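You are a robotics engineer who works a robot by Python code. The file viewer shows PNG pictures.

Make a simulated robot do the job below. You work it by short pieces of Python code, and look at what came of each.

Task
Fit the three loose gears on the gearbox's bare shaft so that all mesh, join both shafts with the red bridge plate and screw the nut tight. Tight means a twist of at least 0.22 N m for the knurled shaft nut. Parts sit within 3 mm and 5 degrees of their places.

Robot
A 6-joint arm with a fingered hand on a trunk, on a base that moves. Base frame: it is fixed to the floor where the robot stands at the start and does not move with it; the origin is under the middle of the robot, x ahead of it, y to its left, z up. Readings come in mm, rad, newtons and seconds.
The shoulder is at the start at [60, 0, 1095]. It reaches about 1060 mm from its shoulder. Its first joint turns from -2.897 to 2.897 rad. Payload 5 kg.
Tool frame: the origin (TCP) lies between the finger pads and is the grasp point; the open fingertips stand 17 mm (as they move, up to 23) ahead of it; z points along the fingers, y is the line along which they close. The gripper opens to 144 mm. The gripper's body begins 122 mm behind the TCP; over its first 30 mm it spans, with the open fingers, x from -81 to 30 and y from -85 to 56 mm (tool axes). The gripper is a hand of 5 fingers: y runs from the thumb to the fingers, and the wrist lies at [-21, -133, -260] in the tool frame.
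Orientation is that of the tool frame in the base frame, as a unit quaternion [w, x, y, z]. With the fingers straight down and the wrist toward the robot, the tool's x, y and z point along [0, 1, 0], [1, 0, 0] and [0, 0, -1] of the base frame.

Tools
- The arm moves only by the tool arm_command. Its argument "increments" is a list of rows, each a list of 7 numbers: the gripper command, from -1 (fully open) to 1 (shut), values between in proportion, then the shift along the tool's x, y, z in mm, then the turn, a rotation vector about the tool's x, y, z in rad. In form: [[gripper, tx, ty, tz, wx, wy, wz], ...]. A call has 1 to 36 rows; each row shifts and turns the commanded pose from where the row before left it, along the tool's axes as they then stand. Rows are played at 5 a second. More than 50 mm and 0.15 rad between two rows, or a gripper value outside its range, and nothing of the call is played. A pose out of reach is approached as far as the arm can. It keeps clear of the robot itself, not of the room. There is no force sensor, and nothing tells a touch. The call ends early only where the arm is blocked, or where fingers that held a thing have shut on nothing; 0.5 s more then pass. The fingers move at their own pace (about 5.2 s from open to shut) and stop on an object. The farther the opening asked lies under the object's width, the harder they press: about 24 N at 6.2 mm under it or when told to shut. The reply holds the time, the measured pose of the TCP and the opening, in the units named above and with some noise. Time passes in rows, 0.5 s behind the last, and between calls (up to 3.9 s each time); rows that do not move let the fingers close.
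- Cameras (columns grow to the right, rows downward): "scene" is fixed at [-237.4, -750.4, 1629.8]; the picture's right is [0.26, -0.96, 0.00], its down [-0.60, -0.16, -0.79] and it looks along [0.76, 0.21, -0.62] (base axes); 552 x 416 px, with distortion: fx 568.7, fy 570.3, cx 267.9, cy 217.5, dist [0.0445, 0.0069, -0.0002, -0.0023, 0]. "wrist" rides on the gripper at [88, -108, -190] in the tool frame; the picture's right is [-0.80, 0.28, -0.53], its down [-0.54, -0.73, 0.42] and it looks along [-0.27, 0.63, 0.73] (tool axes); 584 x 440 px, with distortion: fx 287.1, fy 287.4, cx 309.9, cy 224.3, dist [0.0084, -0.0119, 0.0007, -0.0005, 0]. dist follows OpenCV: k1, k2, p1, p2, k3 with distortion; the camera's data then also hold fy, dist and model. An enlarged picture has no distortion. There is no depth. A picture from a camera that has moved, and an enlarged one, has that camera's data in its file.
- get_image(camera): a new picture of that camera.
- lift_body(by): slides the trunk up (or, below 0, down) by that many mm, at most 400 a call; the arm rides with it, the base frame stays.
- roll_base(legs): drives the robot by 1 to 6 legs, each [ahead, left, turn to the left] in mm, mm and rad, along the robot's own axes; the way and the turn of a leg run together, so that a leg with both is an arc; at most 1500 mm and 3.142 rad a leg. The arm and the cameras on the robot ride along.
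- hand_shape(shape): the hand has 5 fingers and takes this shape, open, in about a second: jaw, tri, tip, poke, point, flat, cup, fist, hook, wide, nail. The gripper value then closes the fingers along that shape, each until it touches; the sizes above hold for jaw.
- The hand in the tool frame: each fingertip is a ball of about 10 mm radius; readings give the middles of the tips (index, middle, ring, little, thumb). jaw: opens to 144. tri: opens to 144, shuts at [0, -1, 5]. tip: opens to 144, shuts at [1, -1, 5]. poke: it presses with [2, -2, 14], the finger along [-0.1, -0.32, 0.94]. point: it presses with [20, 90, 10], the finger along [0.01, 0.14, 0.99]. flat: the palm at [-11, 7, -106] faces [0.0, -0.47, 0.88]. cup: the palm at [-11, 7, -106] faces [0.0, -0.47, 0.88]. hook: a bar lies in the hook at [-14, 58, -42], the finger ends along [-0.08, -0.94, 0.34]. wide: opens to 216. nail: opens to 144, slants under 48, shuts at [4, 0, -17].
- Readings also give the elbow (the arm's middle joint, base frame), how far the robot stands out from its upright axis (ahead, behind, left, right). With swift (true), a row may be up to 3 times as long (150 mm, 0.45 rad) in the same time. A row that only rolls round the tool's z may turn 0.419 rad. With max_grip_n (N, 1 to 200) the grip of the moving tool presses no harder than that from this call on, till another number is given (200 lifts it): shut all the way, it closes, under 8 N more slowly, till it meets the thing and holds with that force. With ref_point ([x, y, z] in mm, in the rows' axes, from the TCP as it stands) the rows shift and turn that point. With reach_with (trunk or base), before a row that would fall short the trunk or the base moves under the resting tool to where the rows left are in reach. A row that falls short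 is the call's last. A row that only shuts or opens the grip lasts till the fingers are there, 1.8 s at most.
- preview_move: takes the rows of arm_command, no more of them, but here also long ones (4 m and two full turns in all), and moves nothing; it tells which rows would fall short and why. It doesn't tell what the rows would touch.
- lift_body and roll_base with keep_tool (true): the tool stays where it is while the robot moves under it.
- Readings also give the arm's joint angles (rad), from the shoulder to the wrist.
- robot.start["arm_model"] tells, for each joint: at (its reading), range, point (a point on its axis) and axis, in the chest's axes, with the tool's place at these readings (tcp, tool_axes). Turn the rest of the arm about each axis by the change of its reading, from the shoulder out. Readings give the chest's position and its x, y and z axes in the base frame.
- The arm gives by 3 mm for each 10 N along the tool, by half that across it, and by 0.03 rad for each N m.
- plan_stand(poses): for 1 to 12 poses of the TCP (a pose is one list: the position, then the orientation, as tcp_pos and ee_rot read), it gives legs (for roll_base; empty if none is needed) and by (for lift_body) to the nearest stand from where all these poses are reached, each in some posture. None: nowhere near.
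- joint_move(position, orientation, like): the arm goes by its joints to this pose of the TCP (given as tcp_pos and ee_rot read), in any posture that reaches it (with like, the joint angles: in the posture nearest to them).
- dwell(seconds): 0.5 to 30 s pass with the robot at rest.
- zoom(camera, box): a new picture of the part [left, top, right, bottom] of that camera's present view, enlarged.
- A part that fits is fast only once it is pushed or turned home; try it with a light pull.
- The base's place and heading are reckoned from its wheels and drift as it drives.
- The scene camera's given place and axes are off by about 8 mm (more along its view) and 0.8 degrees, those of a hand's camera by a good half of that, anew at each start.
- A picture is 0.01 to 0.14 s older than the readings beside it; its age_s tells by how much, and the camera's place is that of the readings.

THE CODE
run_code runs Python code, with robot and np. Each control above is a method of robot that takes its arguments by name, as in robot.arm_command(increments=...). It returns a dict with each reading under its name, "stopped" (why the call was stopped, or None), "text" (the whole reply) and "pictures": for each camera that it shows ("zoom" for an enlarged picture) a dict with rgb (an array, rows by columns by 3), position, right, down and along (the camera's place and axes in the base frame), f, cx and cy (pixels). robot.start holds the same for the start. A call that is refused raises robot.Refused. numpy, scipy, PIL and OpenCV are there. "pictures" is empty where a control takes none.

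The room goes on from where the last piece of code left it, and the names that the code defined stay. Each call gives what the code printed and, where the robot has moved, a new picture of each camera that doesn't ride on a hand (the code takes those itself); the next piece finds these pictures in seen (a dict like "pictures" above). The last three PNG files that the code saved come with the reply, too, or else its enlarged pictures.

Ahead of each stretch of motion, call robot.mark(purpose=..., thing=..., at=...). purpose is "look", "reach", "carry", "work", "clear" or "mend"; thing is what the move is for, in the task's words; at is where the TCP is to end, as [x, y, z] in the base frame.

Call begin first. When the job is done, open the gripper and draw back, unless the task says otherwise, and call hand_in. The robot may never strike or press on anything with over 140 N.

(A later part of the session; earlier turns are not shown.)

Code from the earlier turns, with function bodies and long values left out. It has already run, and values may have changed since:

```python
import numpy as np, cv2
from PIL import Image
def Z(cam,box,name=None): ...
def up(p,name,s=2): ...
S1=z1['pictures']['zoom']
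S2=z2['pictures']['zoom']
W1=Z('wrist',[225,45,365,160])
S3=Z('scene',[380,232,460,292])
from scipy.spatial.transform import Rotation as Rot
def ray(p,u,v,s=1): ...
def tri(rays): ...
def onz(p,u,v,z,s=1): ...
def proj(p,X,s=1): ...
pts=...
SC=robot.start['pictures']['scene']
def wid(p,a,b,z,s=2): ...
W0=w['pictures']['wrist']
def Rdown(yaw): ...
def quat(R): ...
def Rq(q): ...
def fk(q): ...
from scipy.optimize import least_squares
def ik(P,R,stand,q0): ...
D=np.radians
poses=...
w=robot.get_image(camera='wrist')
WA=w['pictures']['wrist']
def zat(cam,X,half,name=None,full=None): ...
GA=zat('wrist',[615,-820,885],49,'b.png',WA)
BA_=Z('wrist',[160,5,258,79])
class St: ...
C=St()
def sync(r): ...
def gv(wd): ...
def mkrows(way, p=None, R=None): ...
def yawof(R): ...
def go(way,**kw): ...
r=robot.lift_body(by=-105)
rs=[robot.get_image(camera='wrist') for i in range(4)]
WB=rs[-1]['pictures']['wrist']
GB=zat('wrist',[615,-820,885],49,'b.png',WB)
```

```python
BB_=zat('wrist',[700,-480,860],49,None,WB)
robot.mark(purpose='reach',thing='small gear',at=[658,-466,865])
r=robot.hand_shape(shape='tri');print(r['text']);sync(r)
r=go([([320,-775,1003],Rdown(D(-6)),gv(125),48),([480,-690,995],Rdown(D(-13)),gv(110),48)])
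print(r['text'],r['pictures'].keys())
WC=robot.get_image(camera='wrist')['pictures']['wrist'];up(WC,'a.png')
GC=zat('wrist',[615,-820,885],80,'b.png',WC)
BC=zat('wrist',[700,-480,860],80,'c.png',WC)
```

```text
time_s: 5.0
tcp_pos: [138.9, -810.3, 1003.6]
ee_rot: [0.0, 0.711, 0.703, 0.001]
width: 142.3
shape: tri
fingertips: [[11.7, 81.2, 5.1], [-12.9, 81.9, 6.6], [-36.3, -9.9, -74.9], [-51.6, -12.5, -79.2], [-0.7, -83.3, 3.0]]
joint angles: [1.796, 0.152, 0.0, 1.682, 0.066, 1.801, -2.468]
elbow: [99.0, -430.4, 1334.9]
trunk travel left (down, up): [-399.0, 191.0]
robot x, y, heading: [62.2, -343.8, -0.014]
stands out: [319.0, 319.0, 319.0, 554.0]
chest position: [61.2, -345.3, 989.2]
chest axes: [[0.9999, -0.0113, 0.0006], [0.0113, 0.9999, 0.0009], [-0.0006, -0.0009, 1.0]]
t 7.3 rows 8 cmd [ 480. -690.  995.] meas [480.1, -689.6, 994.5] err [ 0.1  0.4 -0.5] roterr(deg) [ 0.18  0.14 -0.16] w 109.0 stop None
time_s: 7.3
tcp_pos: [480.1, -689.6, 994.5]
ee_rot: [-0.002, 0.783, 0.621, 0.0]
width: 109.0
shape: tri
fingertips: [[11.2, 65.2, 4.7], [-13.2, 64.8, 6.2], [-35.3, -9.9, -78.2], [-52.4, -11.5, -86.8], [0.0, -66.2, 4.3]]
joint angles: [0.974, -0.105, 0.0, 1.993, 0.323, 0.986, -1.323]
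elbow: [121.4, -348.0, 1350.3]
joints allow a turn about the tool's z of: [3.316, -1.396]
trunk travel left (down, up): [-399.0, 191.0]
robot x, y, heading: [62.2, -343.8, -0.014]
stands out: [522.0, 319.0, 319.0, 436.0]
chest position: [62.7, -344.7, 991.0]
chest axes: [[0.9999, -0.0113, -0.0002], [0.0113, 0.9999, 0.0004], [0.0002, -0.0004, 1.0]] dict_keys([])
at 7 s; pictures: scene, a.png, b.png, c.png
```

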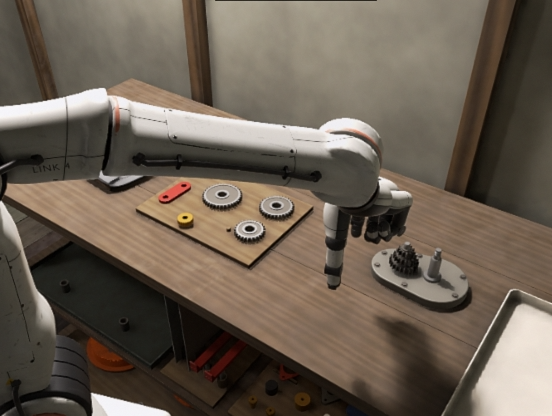

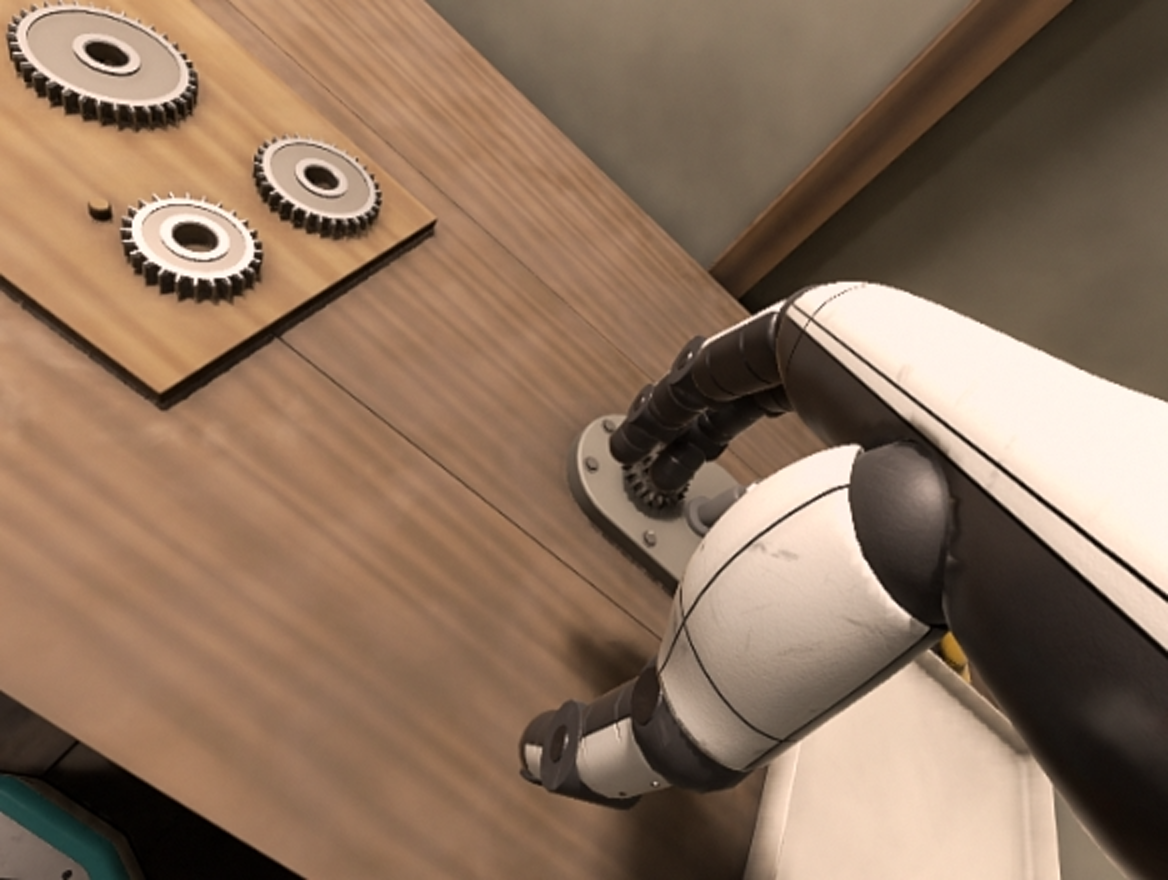

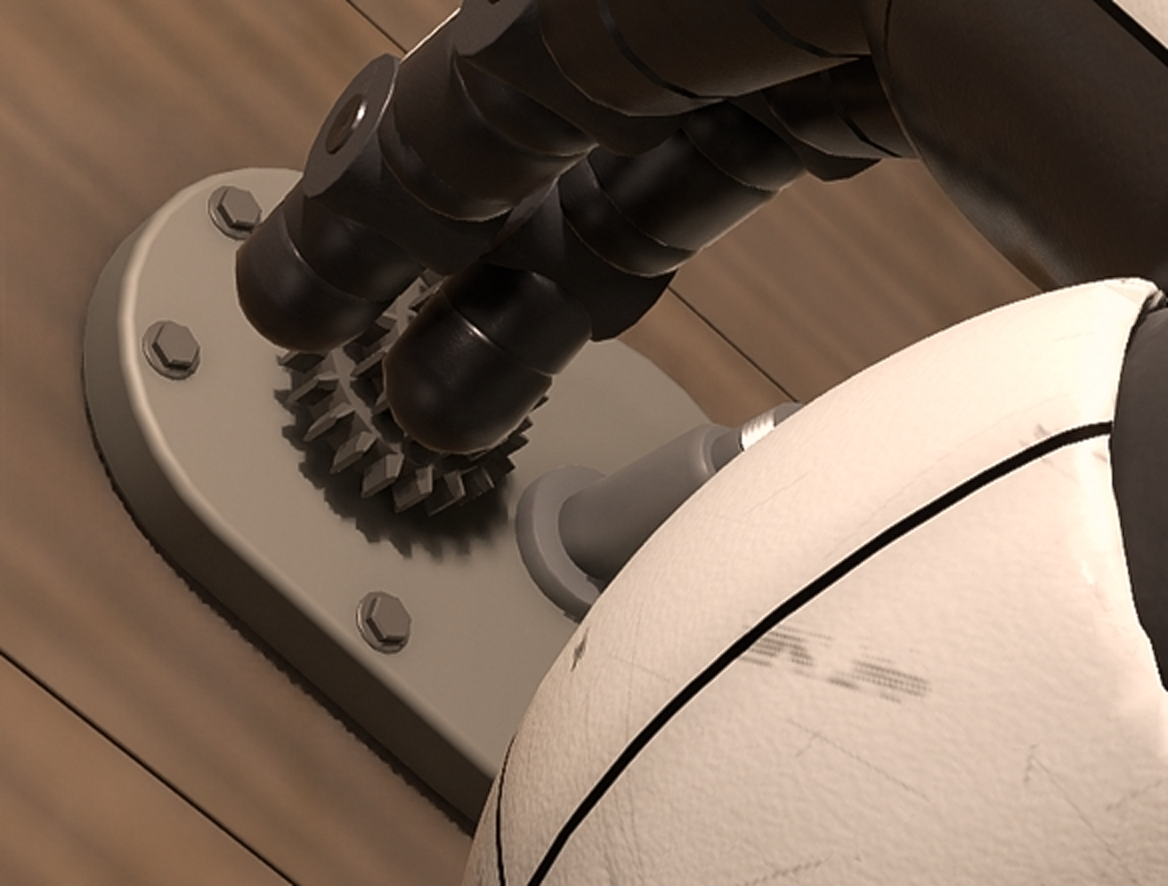

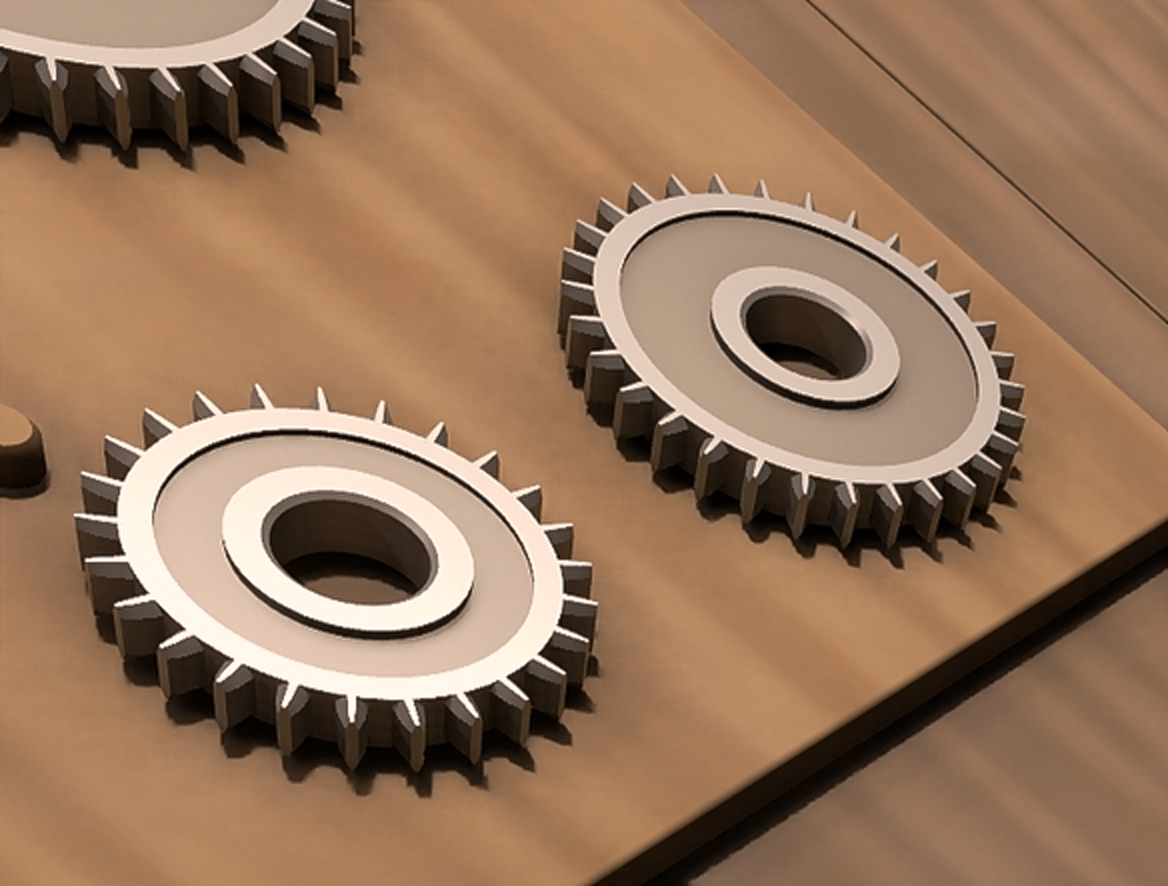

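```python
rC=r
HC=zat('scene',C.p,55,'c.png',SC)
r=go([([610,-540,965],Rdown(D(-15)),gv(95),48),([656,-466,910],Rdown(D(-15)),gv(90),40)])
print(r['fingertips']);rD=r
WD=robot.get_image(camera='wrist')['pictures']['wrist'];up(WD,'a.png')
SD=zat('wrist',[658,-466,858],60,'b.png',WD)
MD=zat('wrist',[753,-501,858],60,None,WD)
LD=zat('wrist',[760,-370,858],70,None,WD)
ND=zat('wrist',[653,-321,858],49,None,WD)
PD=zat('wrist',[745,-258,858],60,None,WD)
HD=zat('scene',[658,-466,880],55,None,SC)
```

```text
t 10.1 rows 8 cmd [ 656. -466.  910.] meas [656.5, -464.1, 910.5] err [0.5 1.9 0.5] roterr(deg) [-0.12  0.34  0.05] w 89.7 stop None
[[12.0, 54.8, 5.0], [-12.5, 54.9, 4.7], [-35.3, -9.9, -78.2], [-51.9, -12.0, -87.5], [0.2, -55.7, 5.1]]
at 10 s; pictures: scene, c.png, a.png, b.png
```

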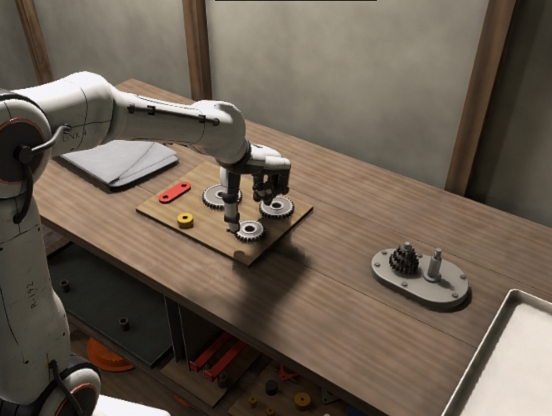

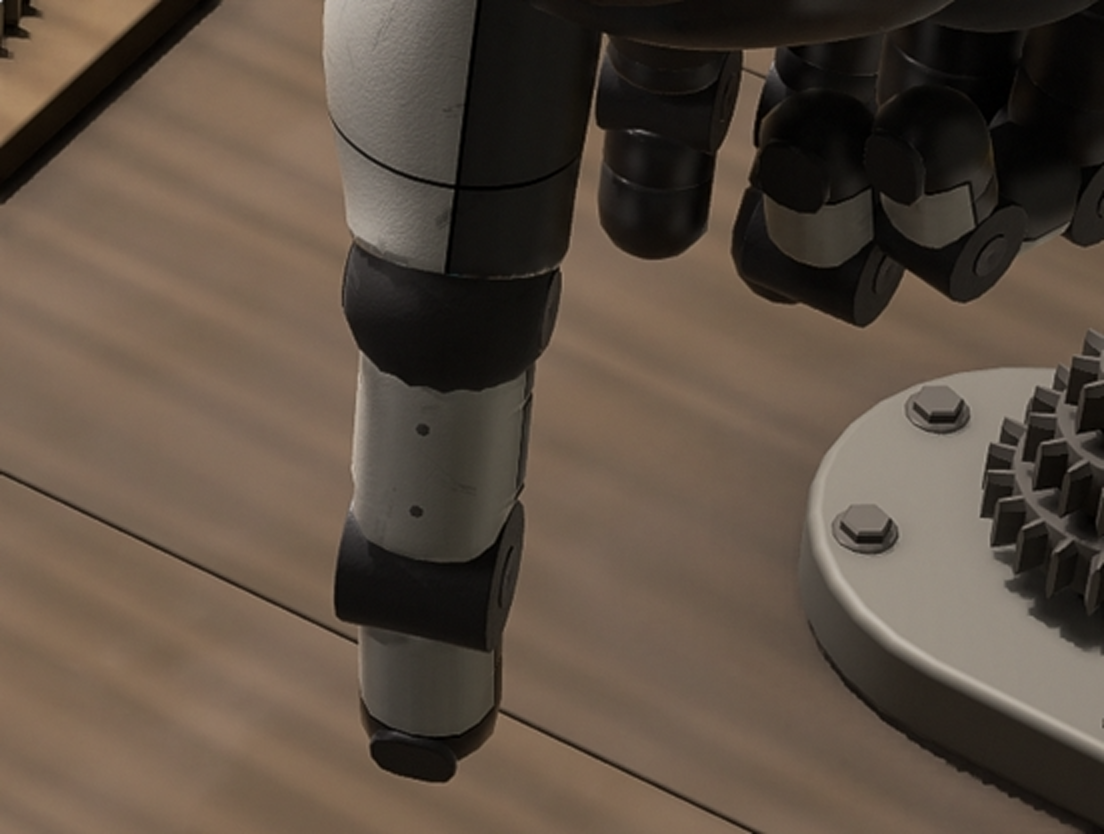

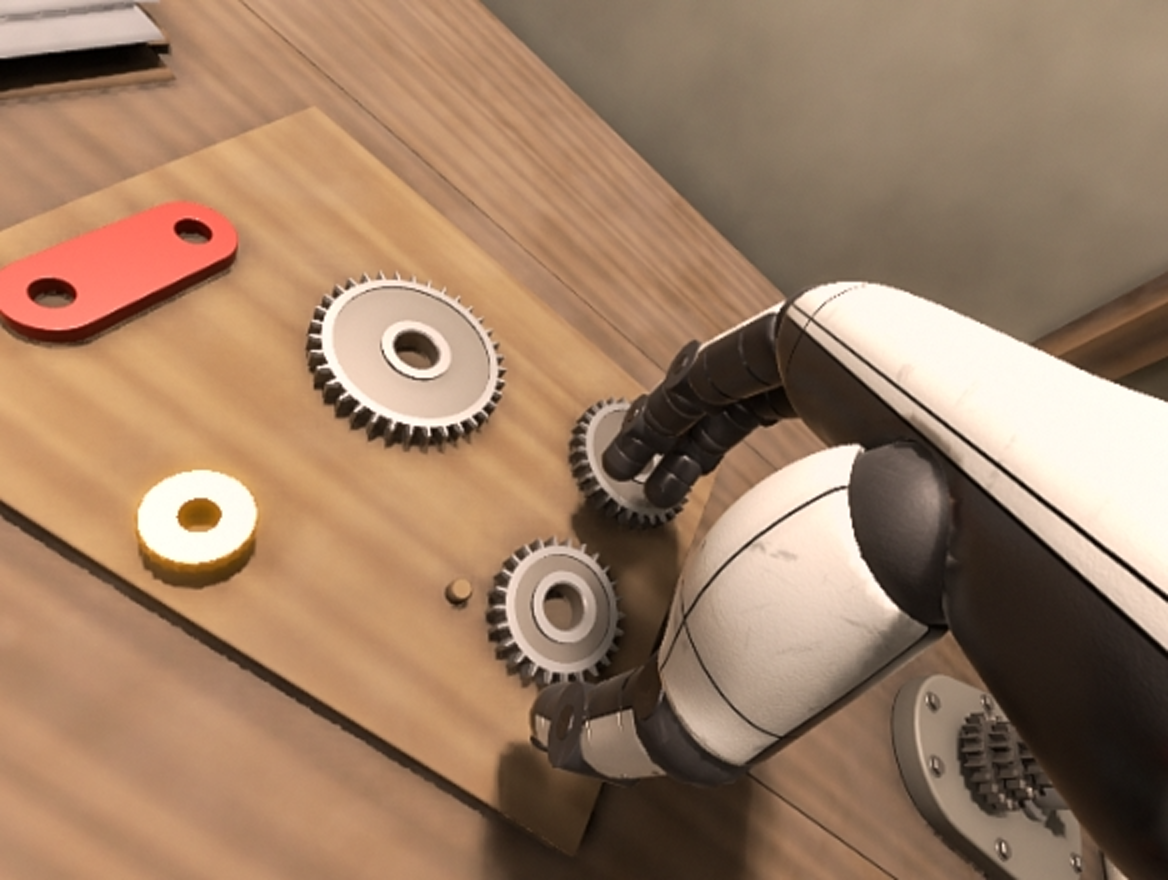

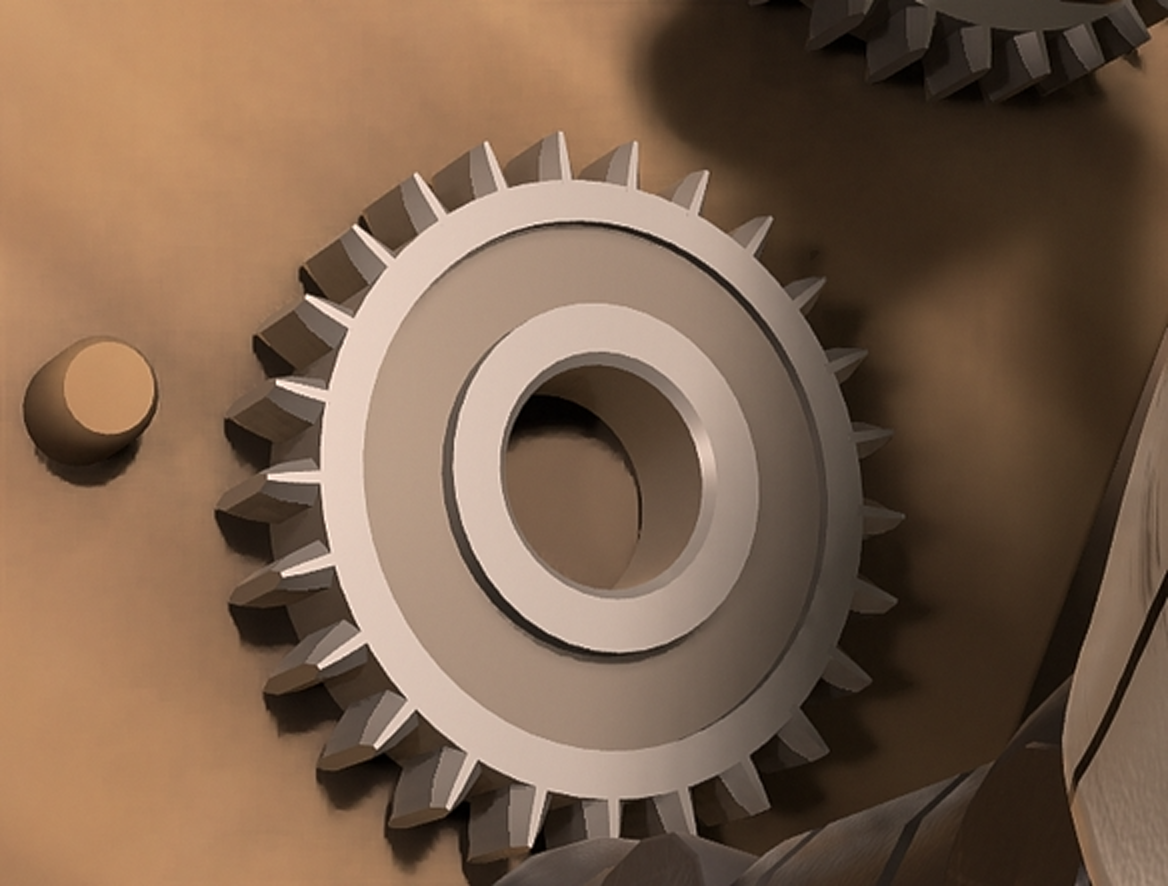

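```python
from scipy.ndimage import map_coordinates, gaussian_filter1d
def samp(p,X):
    uv=proj(p,X.reshape(-1,3));im=p['rgb'].astype(float)
    return np.stack([map_coordinates(im[...,c],[uv[:,1],uv[:,0]],order=1,cval=np.nan) for c in range(3)],-1).reshape(X.shape[:-1]+(3,))
def circ(p,c,r,w=2.0,sign=0,it=3,ang=(0,360),fixr=False):
    c=np.array(c,float);th=np.radians(np.linspace(*ang,180,endpoint=False));e=np.c_[np.cos(th),np.sin(th),0*th]
    for k in range(it):
        rr=r+np.linspace(-w,w,81);I=samp(p,c+e[:,None,:]*rr[None,:,None])
        G=gaussian_filter1d(I,max(1.5,0.12/(rr[1]-rr[0])),axis=1,order=1)
        g=np.linalg.norm(G,axis=2) if sign==0 else sign*G.sum(2)
        ok=~np.isnan(g).any(1);j=np.argmax(np.nan_to_num(g),1);P=(c+e*rr[j][:,None])[ok,:2]
        s=least_squares(lambda x:np.linalg.norm(P-x[:2],axis=1)-(r if fixr else x[2]),[c[0],c[1],r],loss='cauchy',f_scale=0.15)
        c[:2]=s.x[:2];r=r if fixr else s.x[2];w=max(0.7,w*0.6)
    return c,r,np.median(abs(s.fun))
def rect(p,c,half,ppm=10):
    n=int(2*half*ppm);a=(np.arange(n)+0.5)/ppm-half
    X=np.array(c,float)+np.stack([-a[:,None]+0*a[None,:],-a[None,:]+0*a[:,None],np.zeros((n,n))],-1)
    return np.nan_to_num(samp(p,X)).astype(np.uint8)   # up=+x, left=+y
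OBS=[]  # (view,pic,name,uv,sigma_px)
def ob(view,p,name,uv,s=2,sig=1.0): OBS.append((view,p,name,(np.array(uv,float)+0.5)/s-0.5,sig))
def obc(view,p,name,uv,z,r,sign,w=2,s=2):
    c,rr,res=circ(p,onz(p,*uv,z,s),r,w,sign);print(view,name,c,round(rr,2),round(res,3));ob(view,p,name,proj(p,c)[0],1,0.4)
for k in 'LMS':
    obc('scene',S1,k,pts[k][0],860,16.3,-1,1.5);obc('w0',W1,k,pts[k][1],860,16.3,-1,1.5)
obc('A',BA_,'S',(350,425),860,16.3,-1);obc('A',BA_,'M',(749,396),860,16.3,-1)
obc('C',BC,'S',(349,545),860,16.3,-1);obc('C',BC,'M',(805,332),860,16.3,-1);obc('C',WC,'L',(107,53),860,16.3,-1)
obc('D',SD,'S',(610,473),860,16.3,-1);obc('D',LD,'L',proj(LD,onz(WD,417,348,860,2),2)[0],860,16.3,-1)
up(ND,'a.png');up(PD,'b.png');up(HD,'c.png')
```

```text
scene L [ 761.57 -368.83  860.  ] 16.36 0.165
w0 L [ 761.35 -370.15  860.  ] 16.19 0.204
scene M [ 753.7  -500.65  860.  ] 16.34 0.124
w0 M [ 751.66 -501.05  860.  ] 16.14 0.18
scene S [ 658.31 -465.84  860.  ] 16.3 0.107
w0 S [ 657.78 -466.27  860.  ] 16.14 0.149
A S [ 657.94 -460.86  860.  ] 16.24 0.056
A M [ 752.13 -496.33  860.  ] 16.21 0.072
C S [ 657.14 -461.63  860.  ] 16.35 0.036
C M [ 752.23 -497.14  860.  ] 16.33 0.053
C L [ 762.12 -364.34  860.  ] 16.35 0.203
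D S [ 655.15 -468.06  860.  ] 16.43 0.019
D L [ 761.04 -370.74  860.  ] 16.47 0.034
at 10 s; pictures: a.png, b.png, c.png
```

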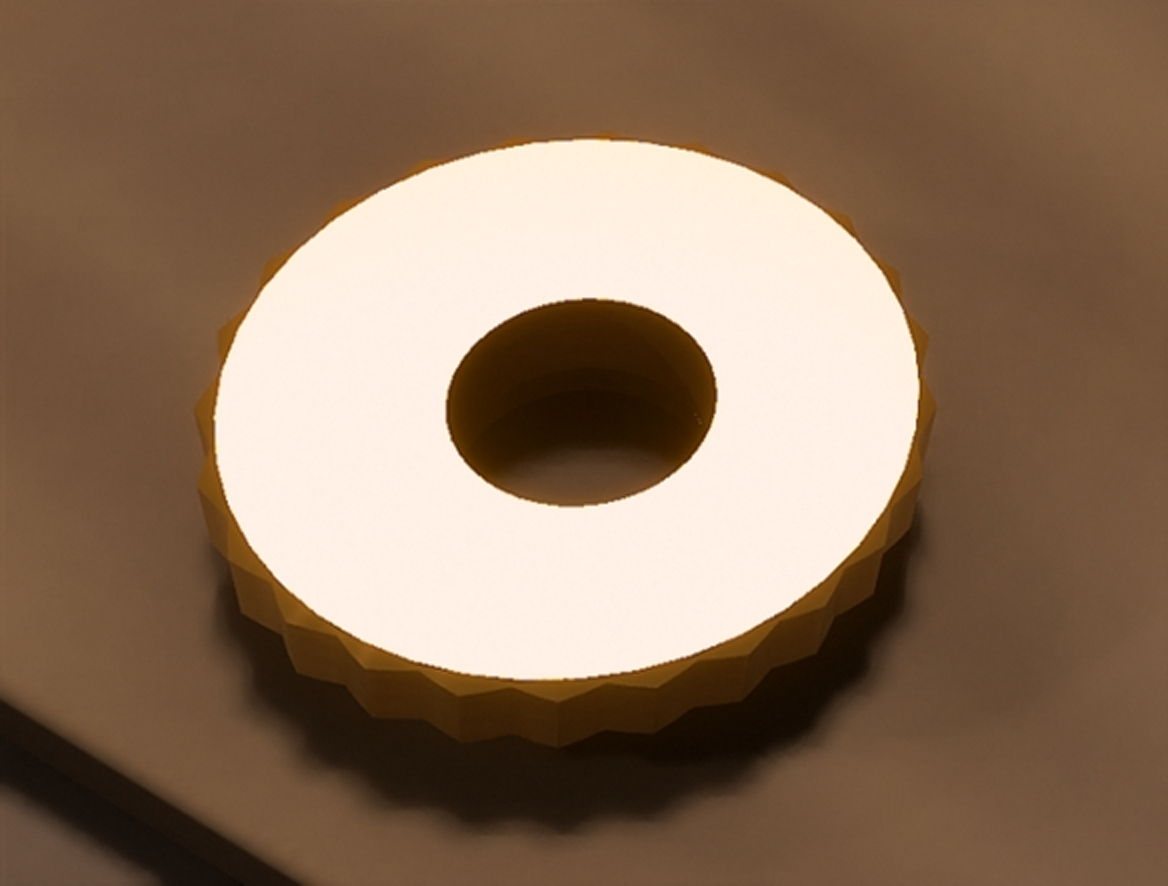

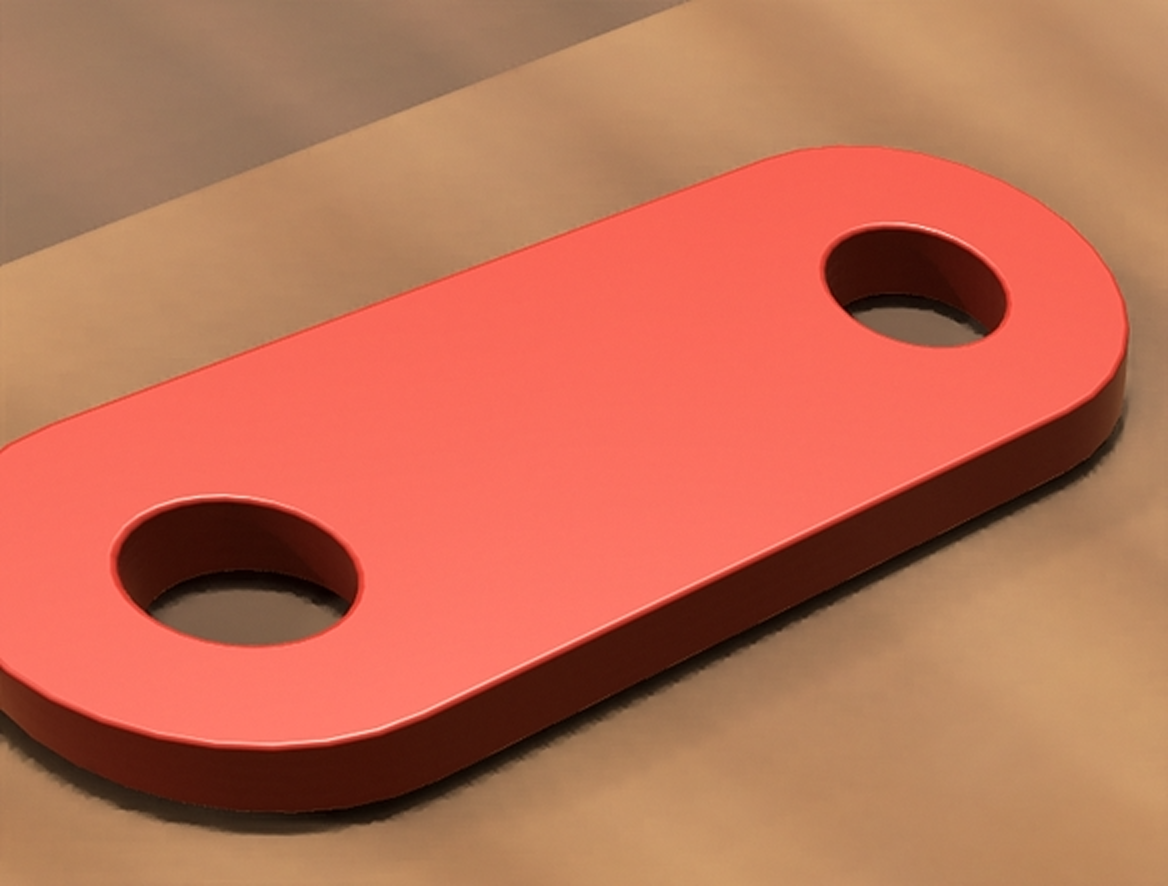

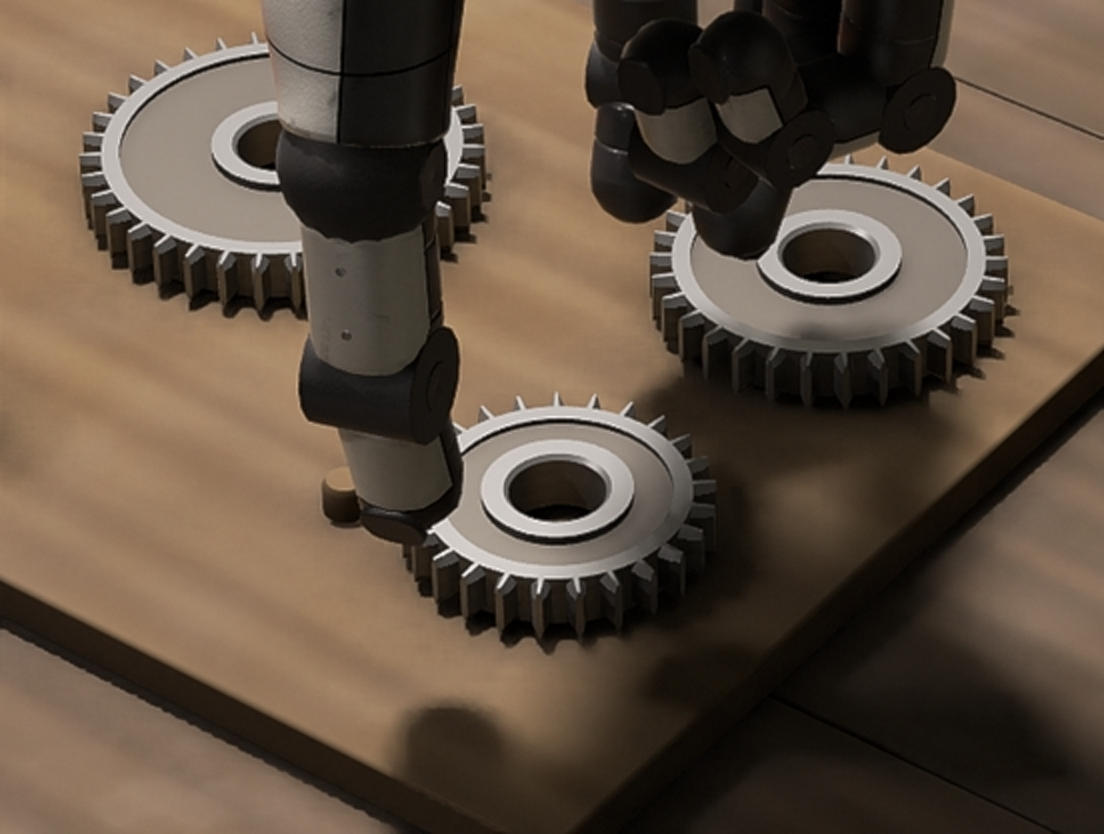

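```python
for k in ('nut','h1','h2','c1','c2','c3','c4','peg'):
    ob('scene',S1,k,pts[k][0],2,0.7);ob('w0',W1,k,pts[k][1],2,0.7)
obc('D',ND,'nut',(581,402),864,6.4,1);obc('D',PD,'h1',(237,571),858,6.8,1);obc('D',PD,'h2',(916,286),858,6.8,1)
ob('D',SD,'peg',(109,386));ob('A',BA_,'peg',(108,279));ob('A',BA_,'c3',(1108,648));ob('A',BA_,'c4',(177,781))
ob('C',WC,'c3',(438,221));ob('C',WC,'c4',(160,395));ob('D',WD,'c2',(314,105))
for k,uv in dict(bare=(807,246),fix=(378,157),b1=(62,275),b3=(338,710),b6=(549,316)).items(): ob('scene',S3,k,uv)
for k,uv in dict(b2=(78.5,180),b4=(437.5,320.5),b5=(474.5,235)).items(): ob('scene',S2,k,uv,1)
ob('scene',HC,'b1',(939,399));ob('scene',HC,'b2',(867,518))
for k,uv in dict(bare=(774,394),fix=(543,205),b1=(284,199),b2=(182,265),b3=(343,549),b4=(698,837),b5=(810,717)).items(): ob('A',GA,k,uv)
for k,uv in dict(bare=(827,364),fix=(563,152),b1=(247,180),b2=(145,236),b3=(332,551),b5=(826,771)).items(): ob('B',GB,k,uv)
for k,uv in dict(b1=(240,207),b2=(177,344),b3=(391,617)).items(): ob('C',GC,k,uv,2,1.5)
obc('B',BB_,'S',proj(BB_,[657,-461,860],2)[0],860,16.3,-1,3);obc('B',BB_,'M',proj(BB_,[752,-496.5,860],2)[0],860,16.3,-1,3)
KN=[]
def tipw(r,i): return np.array(r['tcp_pos'])+Rq(r['ee_rot'])@np.array(r['fingertips'][i])
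KN+=[(HC,tipw(rC,0),(655,203)),(HC,tipw(rC,4),(429,700)),(HD,tipw(rD,0),(636,177)),(HD,tipw(rD,1),(735,214)),(HD,tipw(rD,4),(410,483))]
def corr(p,d):
    # d: shift (cam axes) and rotvec (cam axes)
    Rc=np.c_[p['right'],p['down'],p['along']];q=dict(p)
    q['position']=np.array(p['position'])+Rc@d[:3];R2=Rc@Rot.from_rotvec(d[3:]).as_matrix()
    q['right'],q['down'],q['along']=R2.T;return q
CT=np.array([[-0.80,0.28,-0.53],[-0.54,-0.73,0.42],[-0.27,0.63,0.73]]);TC=CT@-np.array([88,-108,-190.])
def vd(d): return np.r_[d[:3]-np.cross(d[3:],TC),d[3:]]
def BA():
    global PT,DW,DS,DV
    names=sorted({o[2] for o in OBS});views=sorted({o[0] for o in OBS}-{'scene'})
    X0=[tri([ray(o[1],*o[3]) for o in OBS if o[2]==n])[0] for n in names]
    def un(x):
        return x[:6],x[6:12],{v:x[12+6*i:18+6*i] for i,v in enumerate(views)},{n:x[12+6*len(views)+3*i:][:3] for i,n in enumerate(names)}
    def f(x):
        dw,ds,dv,P=un(x);res=[]
        for v,p,n,uv,sg in OBS:
            q=corr(p,ds) if v=='scene' else corr(corr(p,vd(dv[v])),dw)
            res+=list((proj(q,P[n])[0]-uv)/np.hypot(sg,p['f']*0.0002))
        for p,X,uv in KN: res+=list((proj(corr(p,ds),X,2)[0]-uv)/6)
        res+=list(dw/[3,3,4,.007,.007,.007])+list(ds/[8,8,12,.014,.014,.014])
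        for v in views: res+=list(dv[v]/([4,4,4,.005,.005,.005] if v=='w0' else [.5,.5,.5,.002,.002,.002]))
        res+=[(P[a][2]-P[b][2])/0.15 for a,b in [('S','M'),('S','L'),('h1','h2'),('c1','c2'),('c1','c3'),('c1','c4'),('b1','b2'),('b1','b3'),('b1','b4'),('b1','b5')]]
        return np.array(res)
    s=least_squares(f,np.r_[np.zeros(12+6*len(views)),np.ravel(X0)],x_scale='jac',loss='soft_l1',f_scale=2)
    DW,DS,DV,PT=un(s.x);sd=un(np.sqrt(np.diag(np.linalg.inv(s.jac.T@s.jac))))
    print('cost',s.cost,len(s.fun)-len(s.x));print('wrist',DW[:3],np.degrees(DW[3:]),'sd',sd[0][:3],np.degrees(sd[0][3:]));print('scene',DS[:3],np.degrees(DS[3:]))
    for v in views: print(v,DV[v][:3],np.degrees(DV[v][3:]))
    for n in names: print(n,PT[n],sd[3][n])
    for i,o in enumerate(OBS):
        if abs(s.fun[2*i:2*i+2]).max()>2: print('out',o[0],o[2],s.fun[2*i:2*i+2])
    print('tips',s.fun[2*len(OBS):2*len(OBS)+2*len(KN)])
OBS=[o for o in OBS if o[2]!='b6']
BA()
```

```text
D nut [ 653.43 -320.77  864.  ] 6.47 0.015
D h1 [ 721.93 -245.24  858.  ] 6.93 0.09
D h2 [ 775.18 -269.37  858.  ] 6.83 0.086
numpy/_core/fromnumeric.py:3860: RuntimeWarning: Mean of empty slice.
  return _methods._mean(a, axis=axis, dtype=dtype,
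numpy/_core/_methods.py:144: RuntimeWarning: invalid value encountered in scalar divide
  ret = ret.dtype.type(ret / rcount)
B S [ 656.93 -460.98  860.  ] 16.3 nan
B M [23214.99 65768.7    860.  ] 69981.79 0.354
cost 193959.16847870048 98
wrist [-0.36 -0.14 -1.29] [0.11 0.3  0.03] sd [1.46 1.45 2.29] [0.12 0.15 0.12]
scene [-9.32  1.49  9.93] [0.19 0.33 0.35]
A [-0.03 -0.65  0.14] [-0.02  0.08 -0.06]
B [-0.1   0.47  0.18] [ 0.1  -0.24  0.01]
C [ 0.51  0.23 -0.41] [-0.04  0.12  0.05]
D [-0.32 -0.09  0.06] [-0.01 -0.   -0.01]
w0 [-2.24 -1.29 -0.39] [-0.04  0.05  0.04]
L [ 756.82 -370.32  867.16] [2.25 0.83 1.83]
M [ 747.65 -500.51  867.04] [2.18 0.75 1.83]
S [ 653.4  -465.18  867.13] [2.13 0.77 1.82]
b1 [ 652.9  -746.69  866.03] [2.22 0.77 1.99]
b2 [ 614.   -736.38  866.05] [2.18 0.78 1.99]
b3 [ 572.66 -791.61  866.02] [2.15 0.81 1.99]
b4 [ 566.67 -883.07  866.03] [2.25 0.93 1.99]
b5 [ 621.23 -897.43  866.03] [2.34 0.93 1.99]
bare [ 604.96 -840.59  933.09] [2.7  0.85 2.27]
c1 [ 675.87 -192.75  852.2 ] [2.72 1.25 1.9 ]
c2 [ 901.29 -278.55  852.19] [2.77 1.12 1.9 ]
c3 [ 783.95 -576.68  852.2 ] [2.5 0.8 1.9]
c4 [ 560.02 -490.34  852.2 ] [2.2  0.85 1.9 ]
fix [ 619.3  -785.25  924.61] [2.72 0.78 2.25]
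h1 [ 720.33 -246.79  862.18] [2.41 1.06 2.01]
h2 [ 773.   -270.56  862.17] [2.47 0.98 2.01]
nut [ 652.4  -321.21  868.99] [2.24 0.91 1.95]
peg [ 652.18 -418.85  860.34] [2.17 0.81 1.88]
out B S [19.25  1.11]
out B M [-45201.9  -51752.43]
tips [ 0.53  0.75 -0.74 -0.52  0.15  0.57  0.34 -0.25 -0.71 -0.45]
at 10 s; pictures: none, as the robot has not moved
```

```python
OBS=[o for o in OBS if not(o[0]=='B' and o[2] in 'SM')]
FD=zat('wrist',(tipw(rD,0)+tipw(rD,1))/2,49,None,WD);TD=zat('wrist',tipw(rD,4),49,None,WD)
BA()
def cw(p,v=None): return corr(corr(p,vd(DV[v])) if v else p,DW)
def cs(p): return corr(p,DS)
def draw(p,curves,name,s=2,gam=1.0):
    im=cv2.resize(p['rgb'],None,fx=s,fy=s,interpolation=cv2.INTER_CUBIC)
    im=(255*(im/255.)**gam).astype(np.uint8)
    for X in curves:
        for u,v in proj(p,X,s): cv2.circle(im,(int(round(u)),int(round(v))),1,(0,255,0),-1)
    Image.fromarray(im).save(name)
def ring(c,r,n=48,R=np.eye(3)):
    t=np.linspace(0,2*np.pi,n,endpoint=False);return np.array(c)+(r*np.c_[np.cos(t),np.sin(t),0*t])@R.T
def ball(p,c,r):
    d=c-p['position'];d/=np.linalg.norm(d);a=np.cross(d,[0,0,1]);a/=np.linalg.norm(a);return ring(c,r,36,np.c_[a,np.cross(d,a),d])
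q=cw(FD);draw(q,[ball(q,tipw(rD,i),10) for i in (0,1)],'a.png',gam=0.6)
q=cw(TD);draw(q,[ball(q,tipw(rD,4),11)],'b.png',gam=0.6)
for r_,W_ in ((rC,WC),(rD,WD),(robot.start,W0)):
    R=Rq(r_['ee_rot']);print(R.T@(W_['position']-r_['tcp_pos']),R.T@W_['along']*1000,R.T@W_['right']*1000)
```

```text
cost 13.2312255842189 94
wrist [-0.57 -1.13 -0.68] [0.01 0.24 0.01] sd [1.45 1.45 2.27] [0.12 0.15 0.12]
scene [-8.4   0.25  9.72] [0.12 0.28 0.44]
A [ 0.17 -0.18  0.05] [0.04 0.04 0.04]
B [-0.31  0.09  0.01] [-0.03 -0.12 -0.08]
C [0.37 0.05 0.05] [-0.    0.11  0.04]
D [-0.21  0.04 -0.12] [-0.01 -0.02 -0.02]
w0 [-1.7  -1.5  -0.96] [0.01 0.04 0.08]
L [ 757.27 -370.01  866.81] [2.23 0.82 1.81]
M [ 747.66 -500.02  866.79] [2.16 0.75 1.81]
S [ 653.92 -464.95  866.79] [2.11 0.77 1.81]
b1 [ 654.93 -746.67  863.64] [2.19 0.77 1.99]
b2 [ 615.99 -736.32  863.65] [2.16 0.78 1.99]
b3 [ 574.53 -791.7   863.64] [2.13 0.81 1.99]
b4 [ 568.45 -883.3   863.64] [2.22 0.93 2.  ]
b5 [ 623.08 -897.8   863.64] [2.31 0.93 2.  ]
bare [ 607.1  -840.83  930.81] [2.69 0.85 2.28]
c1 [ 676.73 -192.19  851.82] [2.7  1.24 1.89]
c2 [ 901.63 -278.29  851.82] [2.73 1.11 1.89]
c3 [ 783.9  -576.45  851.82] [2.47 0.8  1.89]
c4 [ 560.48 -489.92  851.83] [2.18 0.85 1.89]
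fix [ 622.18 -785.39  921.84] [2.75 0.78 2.29]
h1 [ 720.75 -246.49  862.01] [2.39 1.05 2.  ]
h2 [ 773.31 -270.3   862.  ] [2.45 0.97 2.  ]
nut [ 652.9  -320.9   868.79] [2.22 0.9  1.94]
peg [ 652.63 -418.53  860.11] [2.15 0.81 1.86]
tips [ 0.49  0.64 -0.75 -0.46  0.2   0.53  0.38 -0.32 -0.62 -0.37]
[  87.2  -107.97 -189.25] [-265.92  628.19  731.27] [-795.53  285.45 -534.48]
[  86.81 -107.48 -189.85] [-266.65  626.92  731.97] [-796.55  284.17 -533.58]
[  87.23 -108.9  -188.85] [-268.67  626.8   731.44] [-795.39  284.   -535.55]
at 10 s; pictures: a.png, b.png
```

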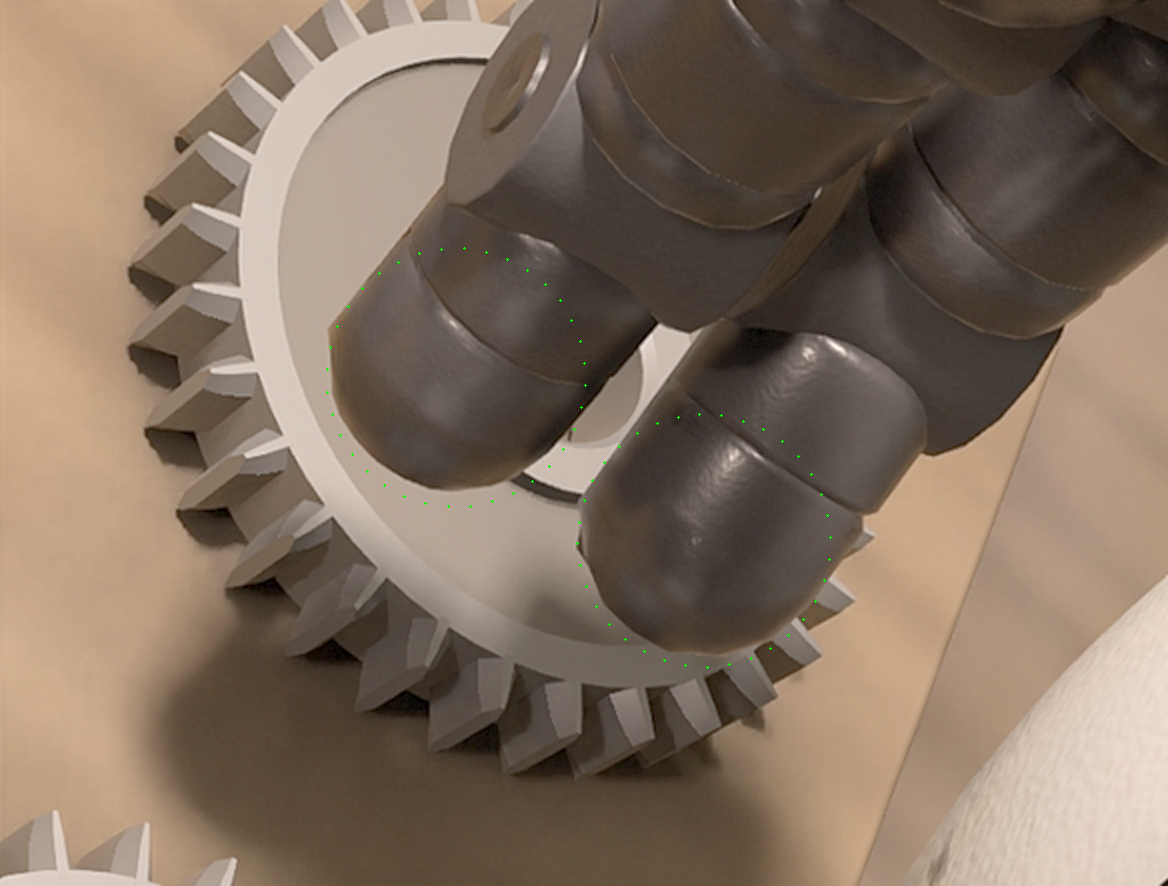

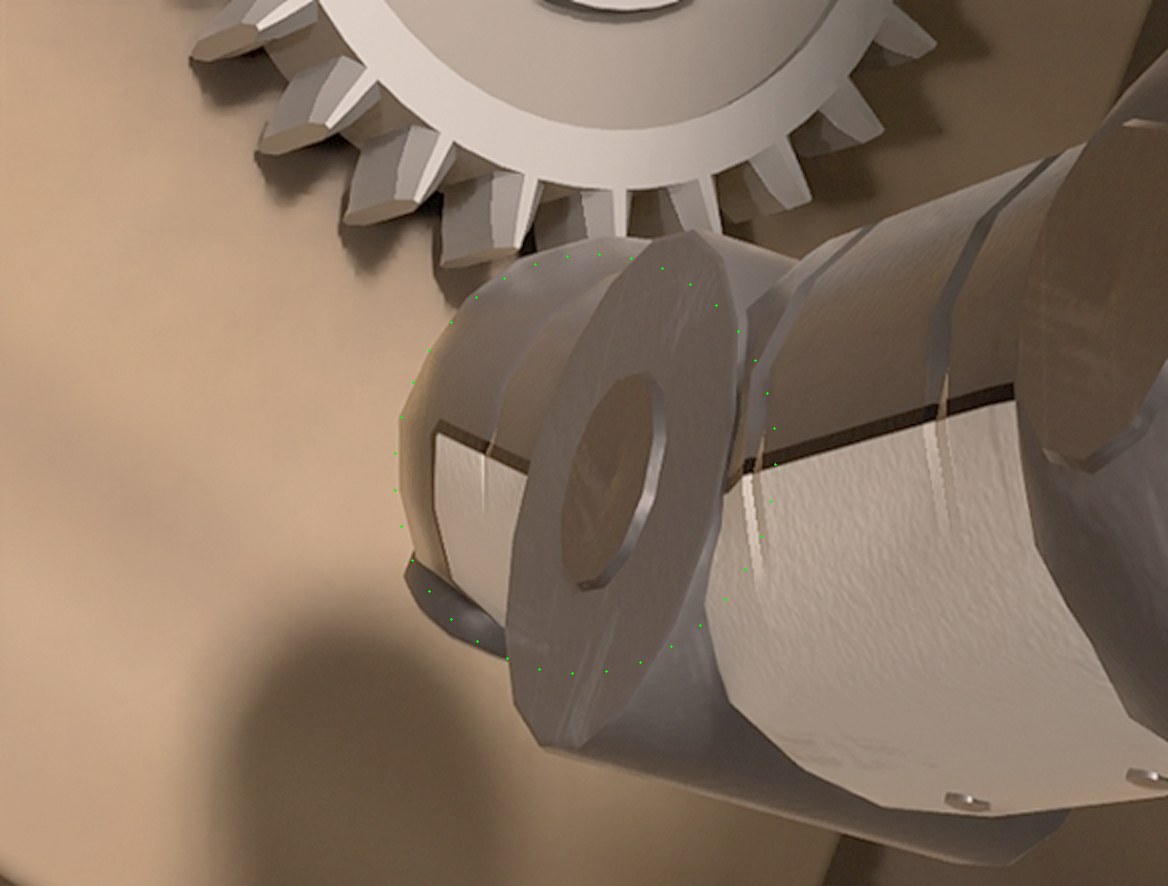

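```python
al=np.array([-0.267,0.6273,0.7316]);al/=np.linalg.norm(al);ri=np.array([-0.7958,0.2845,-0.5345]);ri-=al*(ri@al);ri/=np.linalg.norm(ri)
MR=np.c_[ri,np.cross(al,ri),al];MP=np.array([87.6,-108.0,-189.6])
def intool(p):
    q=dict(p);q['position']=MP;q['right'],q['down'],q['along']=MR.T;return q
def toolof(p):
    R=np.c_[p['right'],p['down'],p['along']]@MR.T;return np.array(p['position'])-R@MP,R
KW=[(intool(FD),np.array(rD['fingertips'][0]),(461,365)),(intool(FD),np.array(rD['fingertips'][1]),(710,530)),(intool(TD),np.array(rD['fingertips'][4]),(592,450))]
RNG=[]
def addrng(v,p,n,c,rmeas,rtrue=16.0): RNG.append((v,p,n,np.linalg.norm(c-p['position'])*rtrue/rmeas))
for v,p,n in [('C',BC,'S'),('C',BC,'M'),('D',SD,'S'),('D',LD,'L'),('A',BA_,'S')]:
    q=cw(p,v);c,rr,_=circ(q,PT[n],16,1,-1);print(v,n,c,rr);RNG.append((v,p,n,np.linalg.norm(c-q['position'])*16/rr))
def BA(verbose=True):
    global PT,DW,DS,DV
    names=sorted({o[2] for o in OBS});views=sorted({o[0] for o in OBS}-{'scene'})
    X0=[PT[n] if n in PT else tri([ray(o[1],*o[3]) for o in OBS if o[2]==n])[0] for n in names]
    def un(x):
        return x[:6],x[6:12],{v:x[12+6*i:18+6*i] for i,v in enumerate(views)},{n:x[12+6*len(views)+3*i:][:3] for i,n in enumerate(names)}
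    def f(x):
        dw,ds,dv,P=un(x);res=[];cam={}
        for v,p,n,uv,sg in OBS:
            if id(p) not in cam: cam[id(p)]=corr(p,ds) if v=='scene' else corr(corr(p,vd(dv[v])),dw)
            res+=list((proj(cam[id(p)],P[n])[0]-uv)/np.hypot(sg,p['f']*0.0002))
        for p,X,uv in KN: res+=list((proj(corr(p,ds),X,2)[0]-uv)/5)
        for p,X,uv in KW: res+=list((proj(corr(p,dw),X,2)[0]-uv)/5)
        for v,p,n,d in RNG: res.append((np.linalg.norm(P[n]-corr(corr(p,vd(dv[v])),dw)['position'])-d)/(0.003*d))
        res+=list(dw/[3,3,4,.007,.007,.007])+list(ds/[8,8,12,.014,.014,.014])
        for v in views: res+=list(dv[v]/([4,4,4,.005,.005,.005] if v=='w0' else [.5,.5,.5,.002,.002,.002]))
        res+=[(P[a][2]-P[b][2])/0.15 for a,b in [('S','M'),('S','L'),('h1','h2'),('c1','c2'),('c1','c3'),('c1','c4'),('b1','b2'),('b1','b3'),('b1','b4'),('b1','b5')]]
        return np.array(res)
    s=least_squares(f,np.r_[DW,DS,np.zeros(6*len(views)),np.ravel(X0)],x_scale='jac',loss='soft_l1',f_scale=2,max_nfev=25)
    DW,DS,DV,PT=un(s.x);sd=un(np.sqrt(np.diag(np.linalg.inv(s.jac.T@s.jac))))
    print('cost',s.cost,len(s.fun)-len(s.x));print('wrist',DW[:3],np.degrees(DW[3:]),'sd',sd[0][:3],np.degrees(sd[0][3:]));print('scene',DS[:3],np.degrees(DS[3:]))
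    for v in views: print(v,DV[v][:3],np.degrees(DV[v][3:]))
    for n in names: print(n,PT[n],sd[3][n])
    for i,o in enumerate(OBS):
        if abs(s.fun[2*i:2*i+2]).max()>2: print('out',o[0],o[2],s.fun[2*i:2*i+2])
BA()
q=cw(SD,'D')
# bore bottom edge points, plate hole bottom edge
for z in (851,852,853,854,855):
    print(z,[round(np.linalg.norm((onz(q,*uv,z,2)-PT['S'])[:2]),2) for uv in [(545,395),(610,430),(641,510),(620,582)]],
      [round(np.linalg.norm((onz(cw(PD,'D'),*uv,z,2)-PT['h1'])[:2]),2) for uv in [(180,581),(240,570),(320,587)]])
print('bore',circ(q,PT['S']-[0,0,0.6],10.5,0.5,0), 'rim',circ(q,PT['S']-[0,0,1],28.1,1,-1),circ(q,PT['S']-[0,0,2],28.1,1,-1))
def phase(p,c,r,Ns,ang=(0,360)):
    th=np.radians(np.arange(*ang,0.25));I=samp(p,np.array(c)+r*np.c_[np.cos(th),np.sin(th),0*th])[:,2];ok=~np.isnan(I);th=th[ok];I=I[ok]
    I=np.maximum(0,gaussian_filter1d(I,1.5)-gaussian_filter1d(I,6));out=[]
    for N in Ns:
        F=(I*np.exp(1j*N*th)).sum()/I.sum();out.append((N,round(abs(F),2),round(np.degrees(np.angle(F))/N%(360/N),2)))
    return out
print(phase(q,PT['S']-[0,0,1],31,[24,25,26]),phase(cw(BC,'C'),PT['M']-[0,0,1],37.3,[29,30,31]),phase(cw(LD,'D'),PT['L']-[0,0,1],43.6,[34,35,36]))
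Image.fromarray(np.hstack([rect(q,PT['S']-[0,0,1],40),rect(cw(BC,'C'),PT['M']-[0,0,1],50,8)])).save('a.png')
B=PT['bare'];F=PT['fix']
def gbx(): return [ring([*B[:2],B[2]],5.3),ring([*B[:2],B[2]-64],17),ring([*B[:2],B[2]-64],10),ring([*B[:2],B[2]-22],6),ring([*F[:2],B[2]-22],6),ring([*F[:2],B[2]-51],28.75,84)]
draw(cs(S3),gbx(),'b.png',gam=0.7);draw(cw(GB,'B'),gbx(),'c.png',gam=0.7)
```

```text
C S [ 653.97 -464.97  866.79] 16.05401756237085
C M [ 747.62 -500.    866.79] 16.064513226020075
D S [ 653.9  -464.93  866.79] 16.05766177052521
D L [ 757.29 -370.03  866.81] 16.076065708437515
A S [ 653.8  -464.98  866.79] 16.096503874859227
cost 17.09468922354459 105
wrist [-0.02 -0.37 -0.14] [0.03 0.18 0.03] sd [0.66 0.6  0.67] [0.11 0.14 0.11]
scene [-8.63 -0.51 10.36] [0.07 0.3  0.49]
A [ 0.09 -0.43  0.17] [0.05 0.04 0.05]
B [-0.33 -0.01 -0.02] [-0.   -0.12 -0.09]
C [ 0.18 -0.14  0.01] [-0.01  0.1   0.03]
D [ 0.03  0.27 -0.32] [-0.01 -0.03 -0.03]
w0 [-1.43 -2.16 -0.52] [-0.02  0.08  0.08]
L [ 756.09 -370.77  867.28] [0.68 0.51 0.68]
M [ 746.54 -500.48  867.25] [0.74 0.47 0.67]
S [ 653.08 -465.46  867.24] [0.54 0.44 0.66]
b1 [ 654.57 -746.78  863.44] [1.1  0.51 0.98]
b2 [ 615.68 -736.43  863.45] [1.01 0.5  0.99]
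b3 [ 574.22 -791.78  863.44] [0.99 0.53 0.98]
b4 [ 568.08 -883.3   863.44] [1.26 0.7  0.99]
b5 [ 622.63 -897.78  863.44] [1.42 0.72 0.99]
bare [ 606.84 -840.94  930.5 ] [1.97 0.62 1.45]
c1 [ 676.01 -193.25  852.27] [1.56 0.92 0.9 ]
c2 [ 900.28 -279.3   852.26] [1.66 0.86 0.91]
c3 [ 782.68 -576.8   852.26] [1.49 0.57 0.91]
c4 [ 559.81 -490.38  852.27] [0.88 0.55 0.9 ]
fix [ 621.94 -785.52  921.55] [2.03 0.52 1.48]
h1 [ 719.65 -247.64  862.59] [0.98 0.7  1.1 ]
h2 [ 772.04 -271.36  862.59] [1.1  0.64 1.11]
nut [ 652.02 -321.87  869.35] [0.69 0.51 1.  ]
peg [ 651.77 -419.15  860.64] [0.6  0.48 0.79]
851 [np.float64(11.31), np.float64(11.96), np.float64(11.97), np.float64(11.46)] [np.float64(8.66), np.float64(8.78), np.float64(8.24)]
852 [np.float64(10.98), np.float64(11.4), np.float64(11.42), np.float64(11.14)] [np.float64(7.98), np.float64(8.04), np.float64(7.62)]
853 [np.float64(10.67), np.float64(10.83), np.float64(10.87), np.float64(10.85)] [np.float64(7.31), np.float64(7.29), np.float64(7.02)]
854 [np.float64(10.39), np.float64(10.27), np.float64(10.32), np.float64(10.58)] [np.float64(6.66), np.float64(6.55), np.float64(6.46)]
855 [np.float64(10.13), np.float64(9.72), np.float64(9.78), np.float64(10.34)] [np.float64(6.03), np.float64(5.8), np.float64(5.93)]
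bore (array([ 652.77, -464.98,  866.64]), np.float64(10.539151705410914), np.float64(0.07970029347915197)) rim (array([ 653.12, -465.46,  866.24]), np.float64(28.39267322601778), np.float64(0.03383721944291018)) (array([ 653.44, -465.94,  865.24]), np.float64(28.514218905933713), np.float64(0.031051084130593765))
[(24, np.float64(0.15), np.float64(13.56)), (25, np.float64(0.79), np.float64(2.05)), (26, np.float64(0.35), np.float64(5.82))] [(29, np.float64(0.11), np.float64(0.85)), (30, np.float64(0.74), np.float64(7.42)), (31, np.float64(0.15), np.float64(1.17))] [(34, np.float64(0.16), np.float64(1.57)), (35, np.float64(0.85), np.float64(6.2)), (36, np.float64(0.16), np.float64(0.41))]
at 10 s; pictures: a.png, b.png, c.png
```

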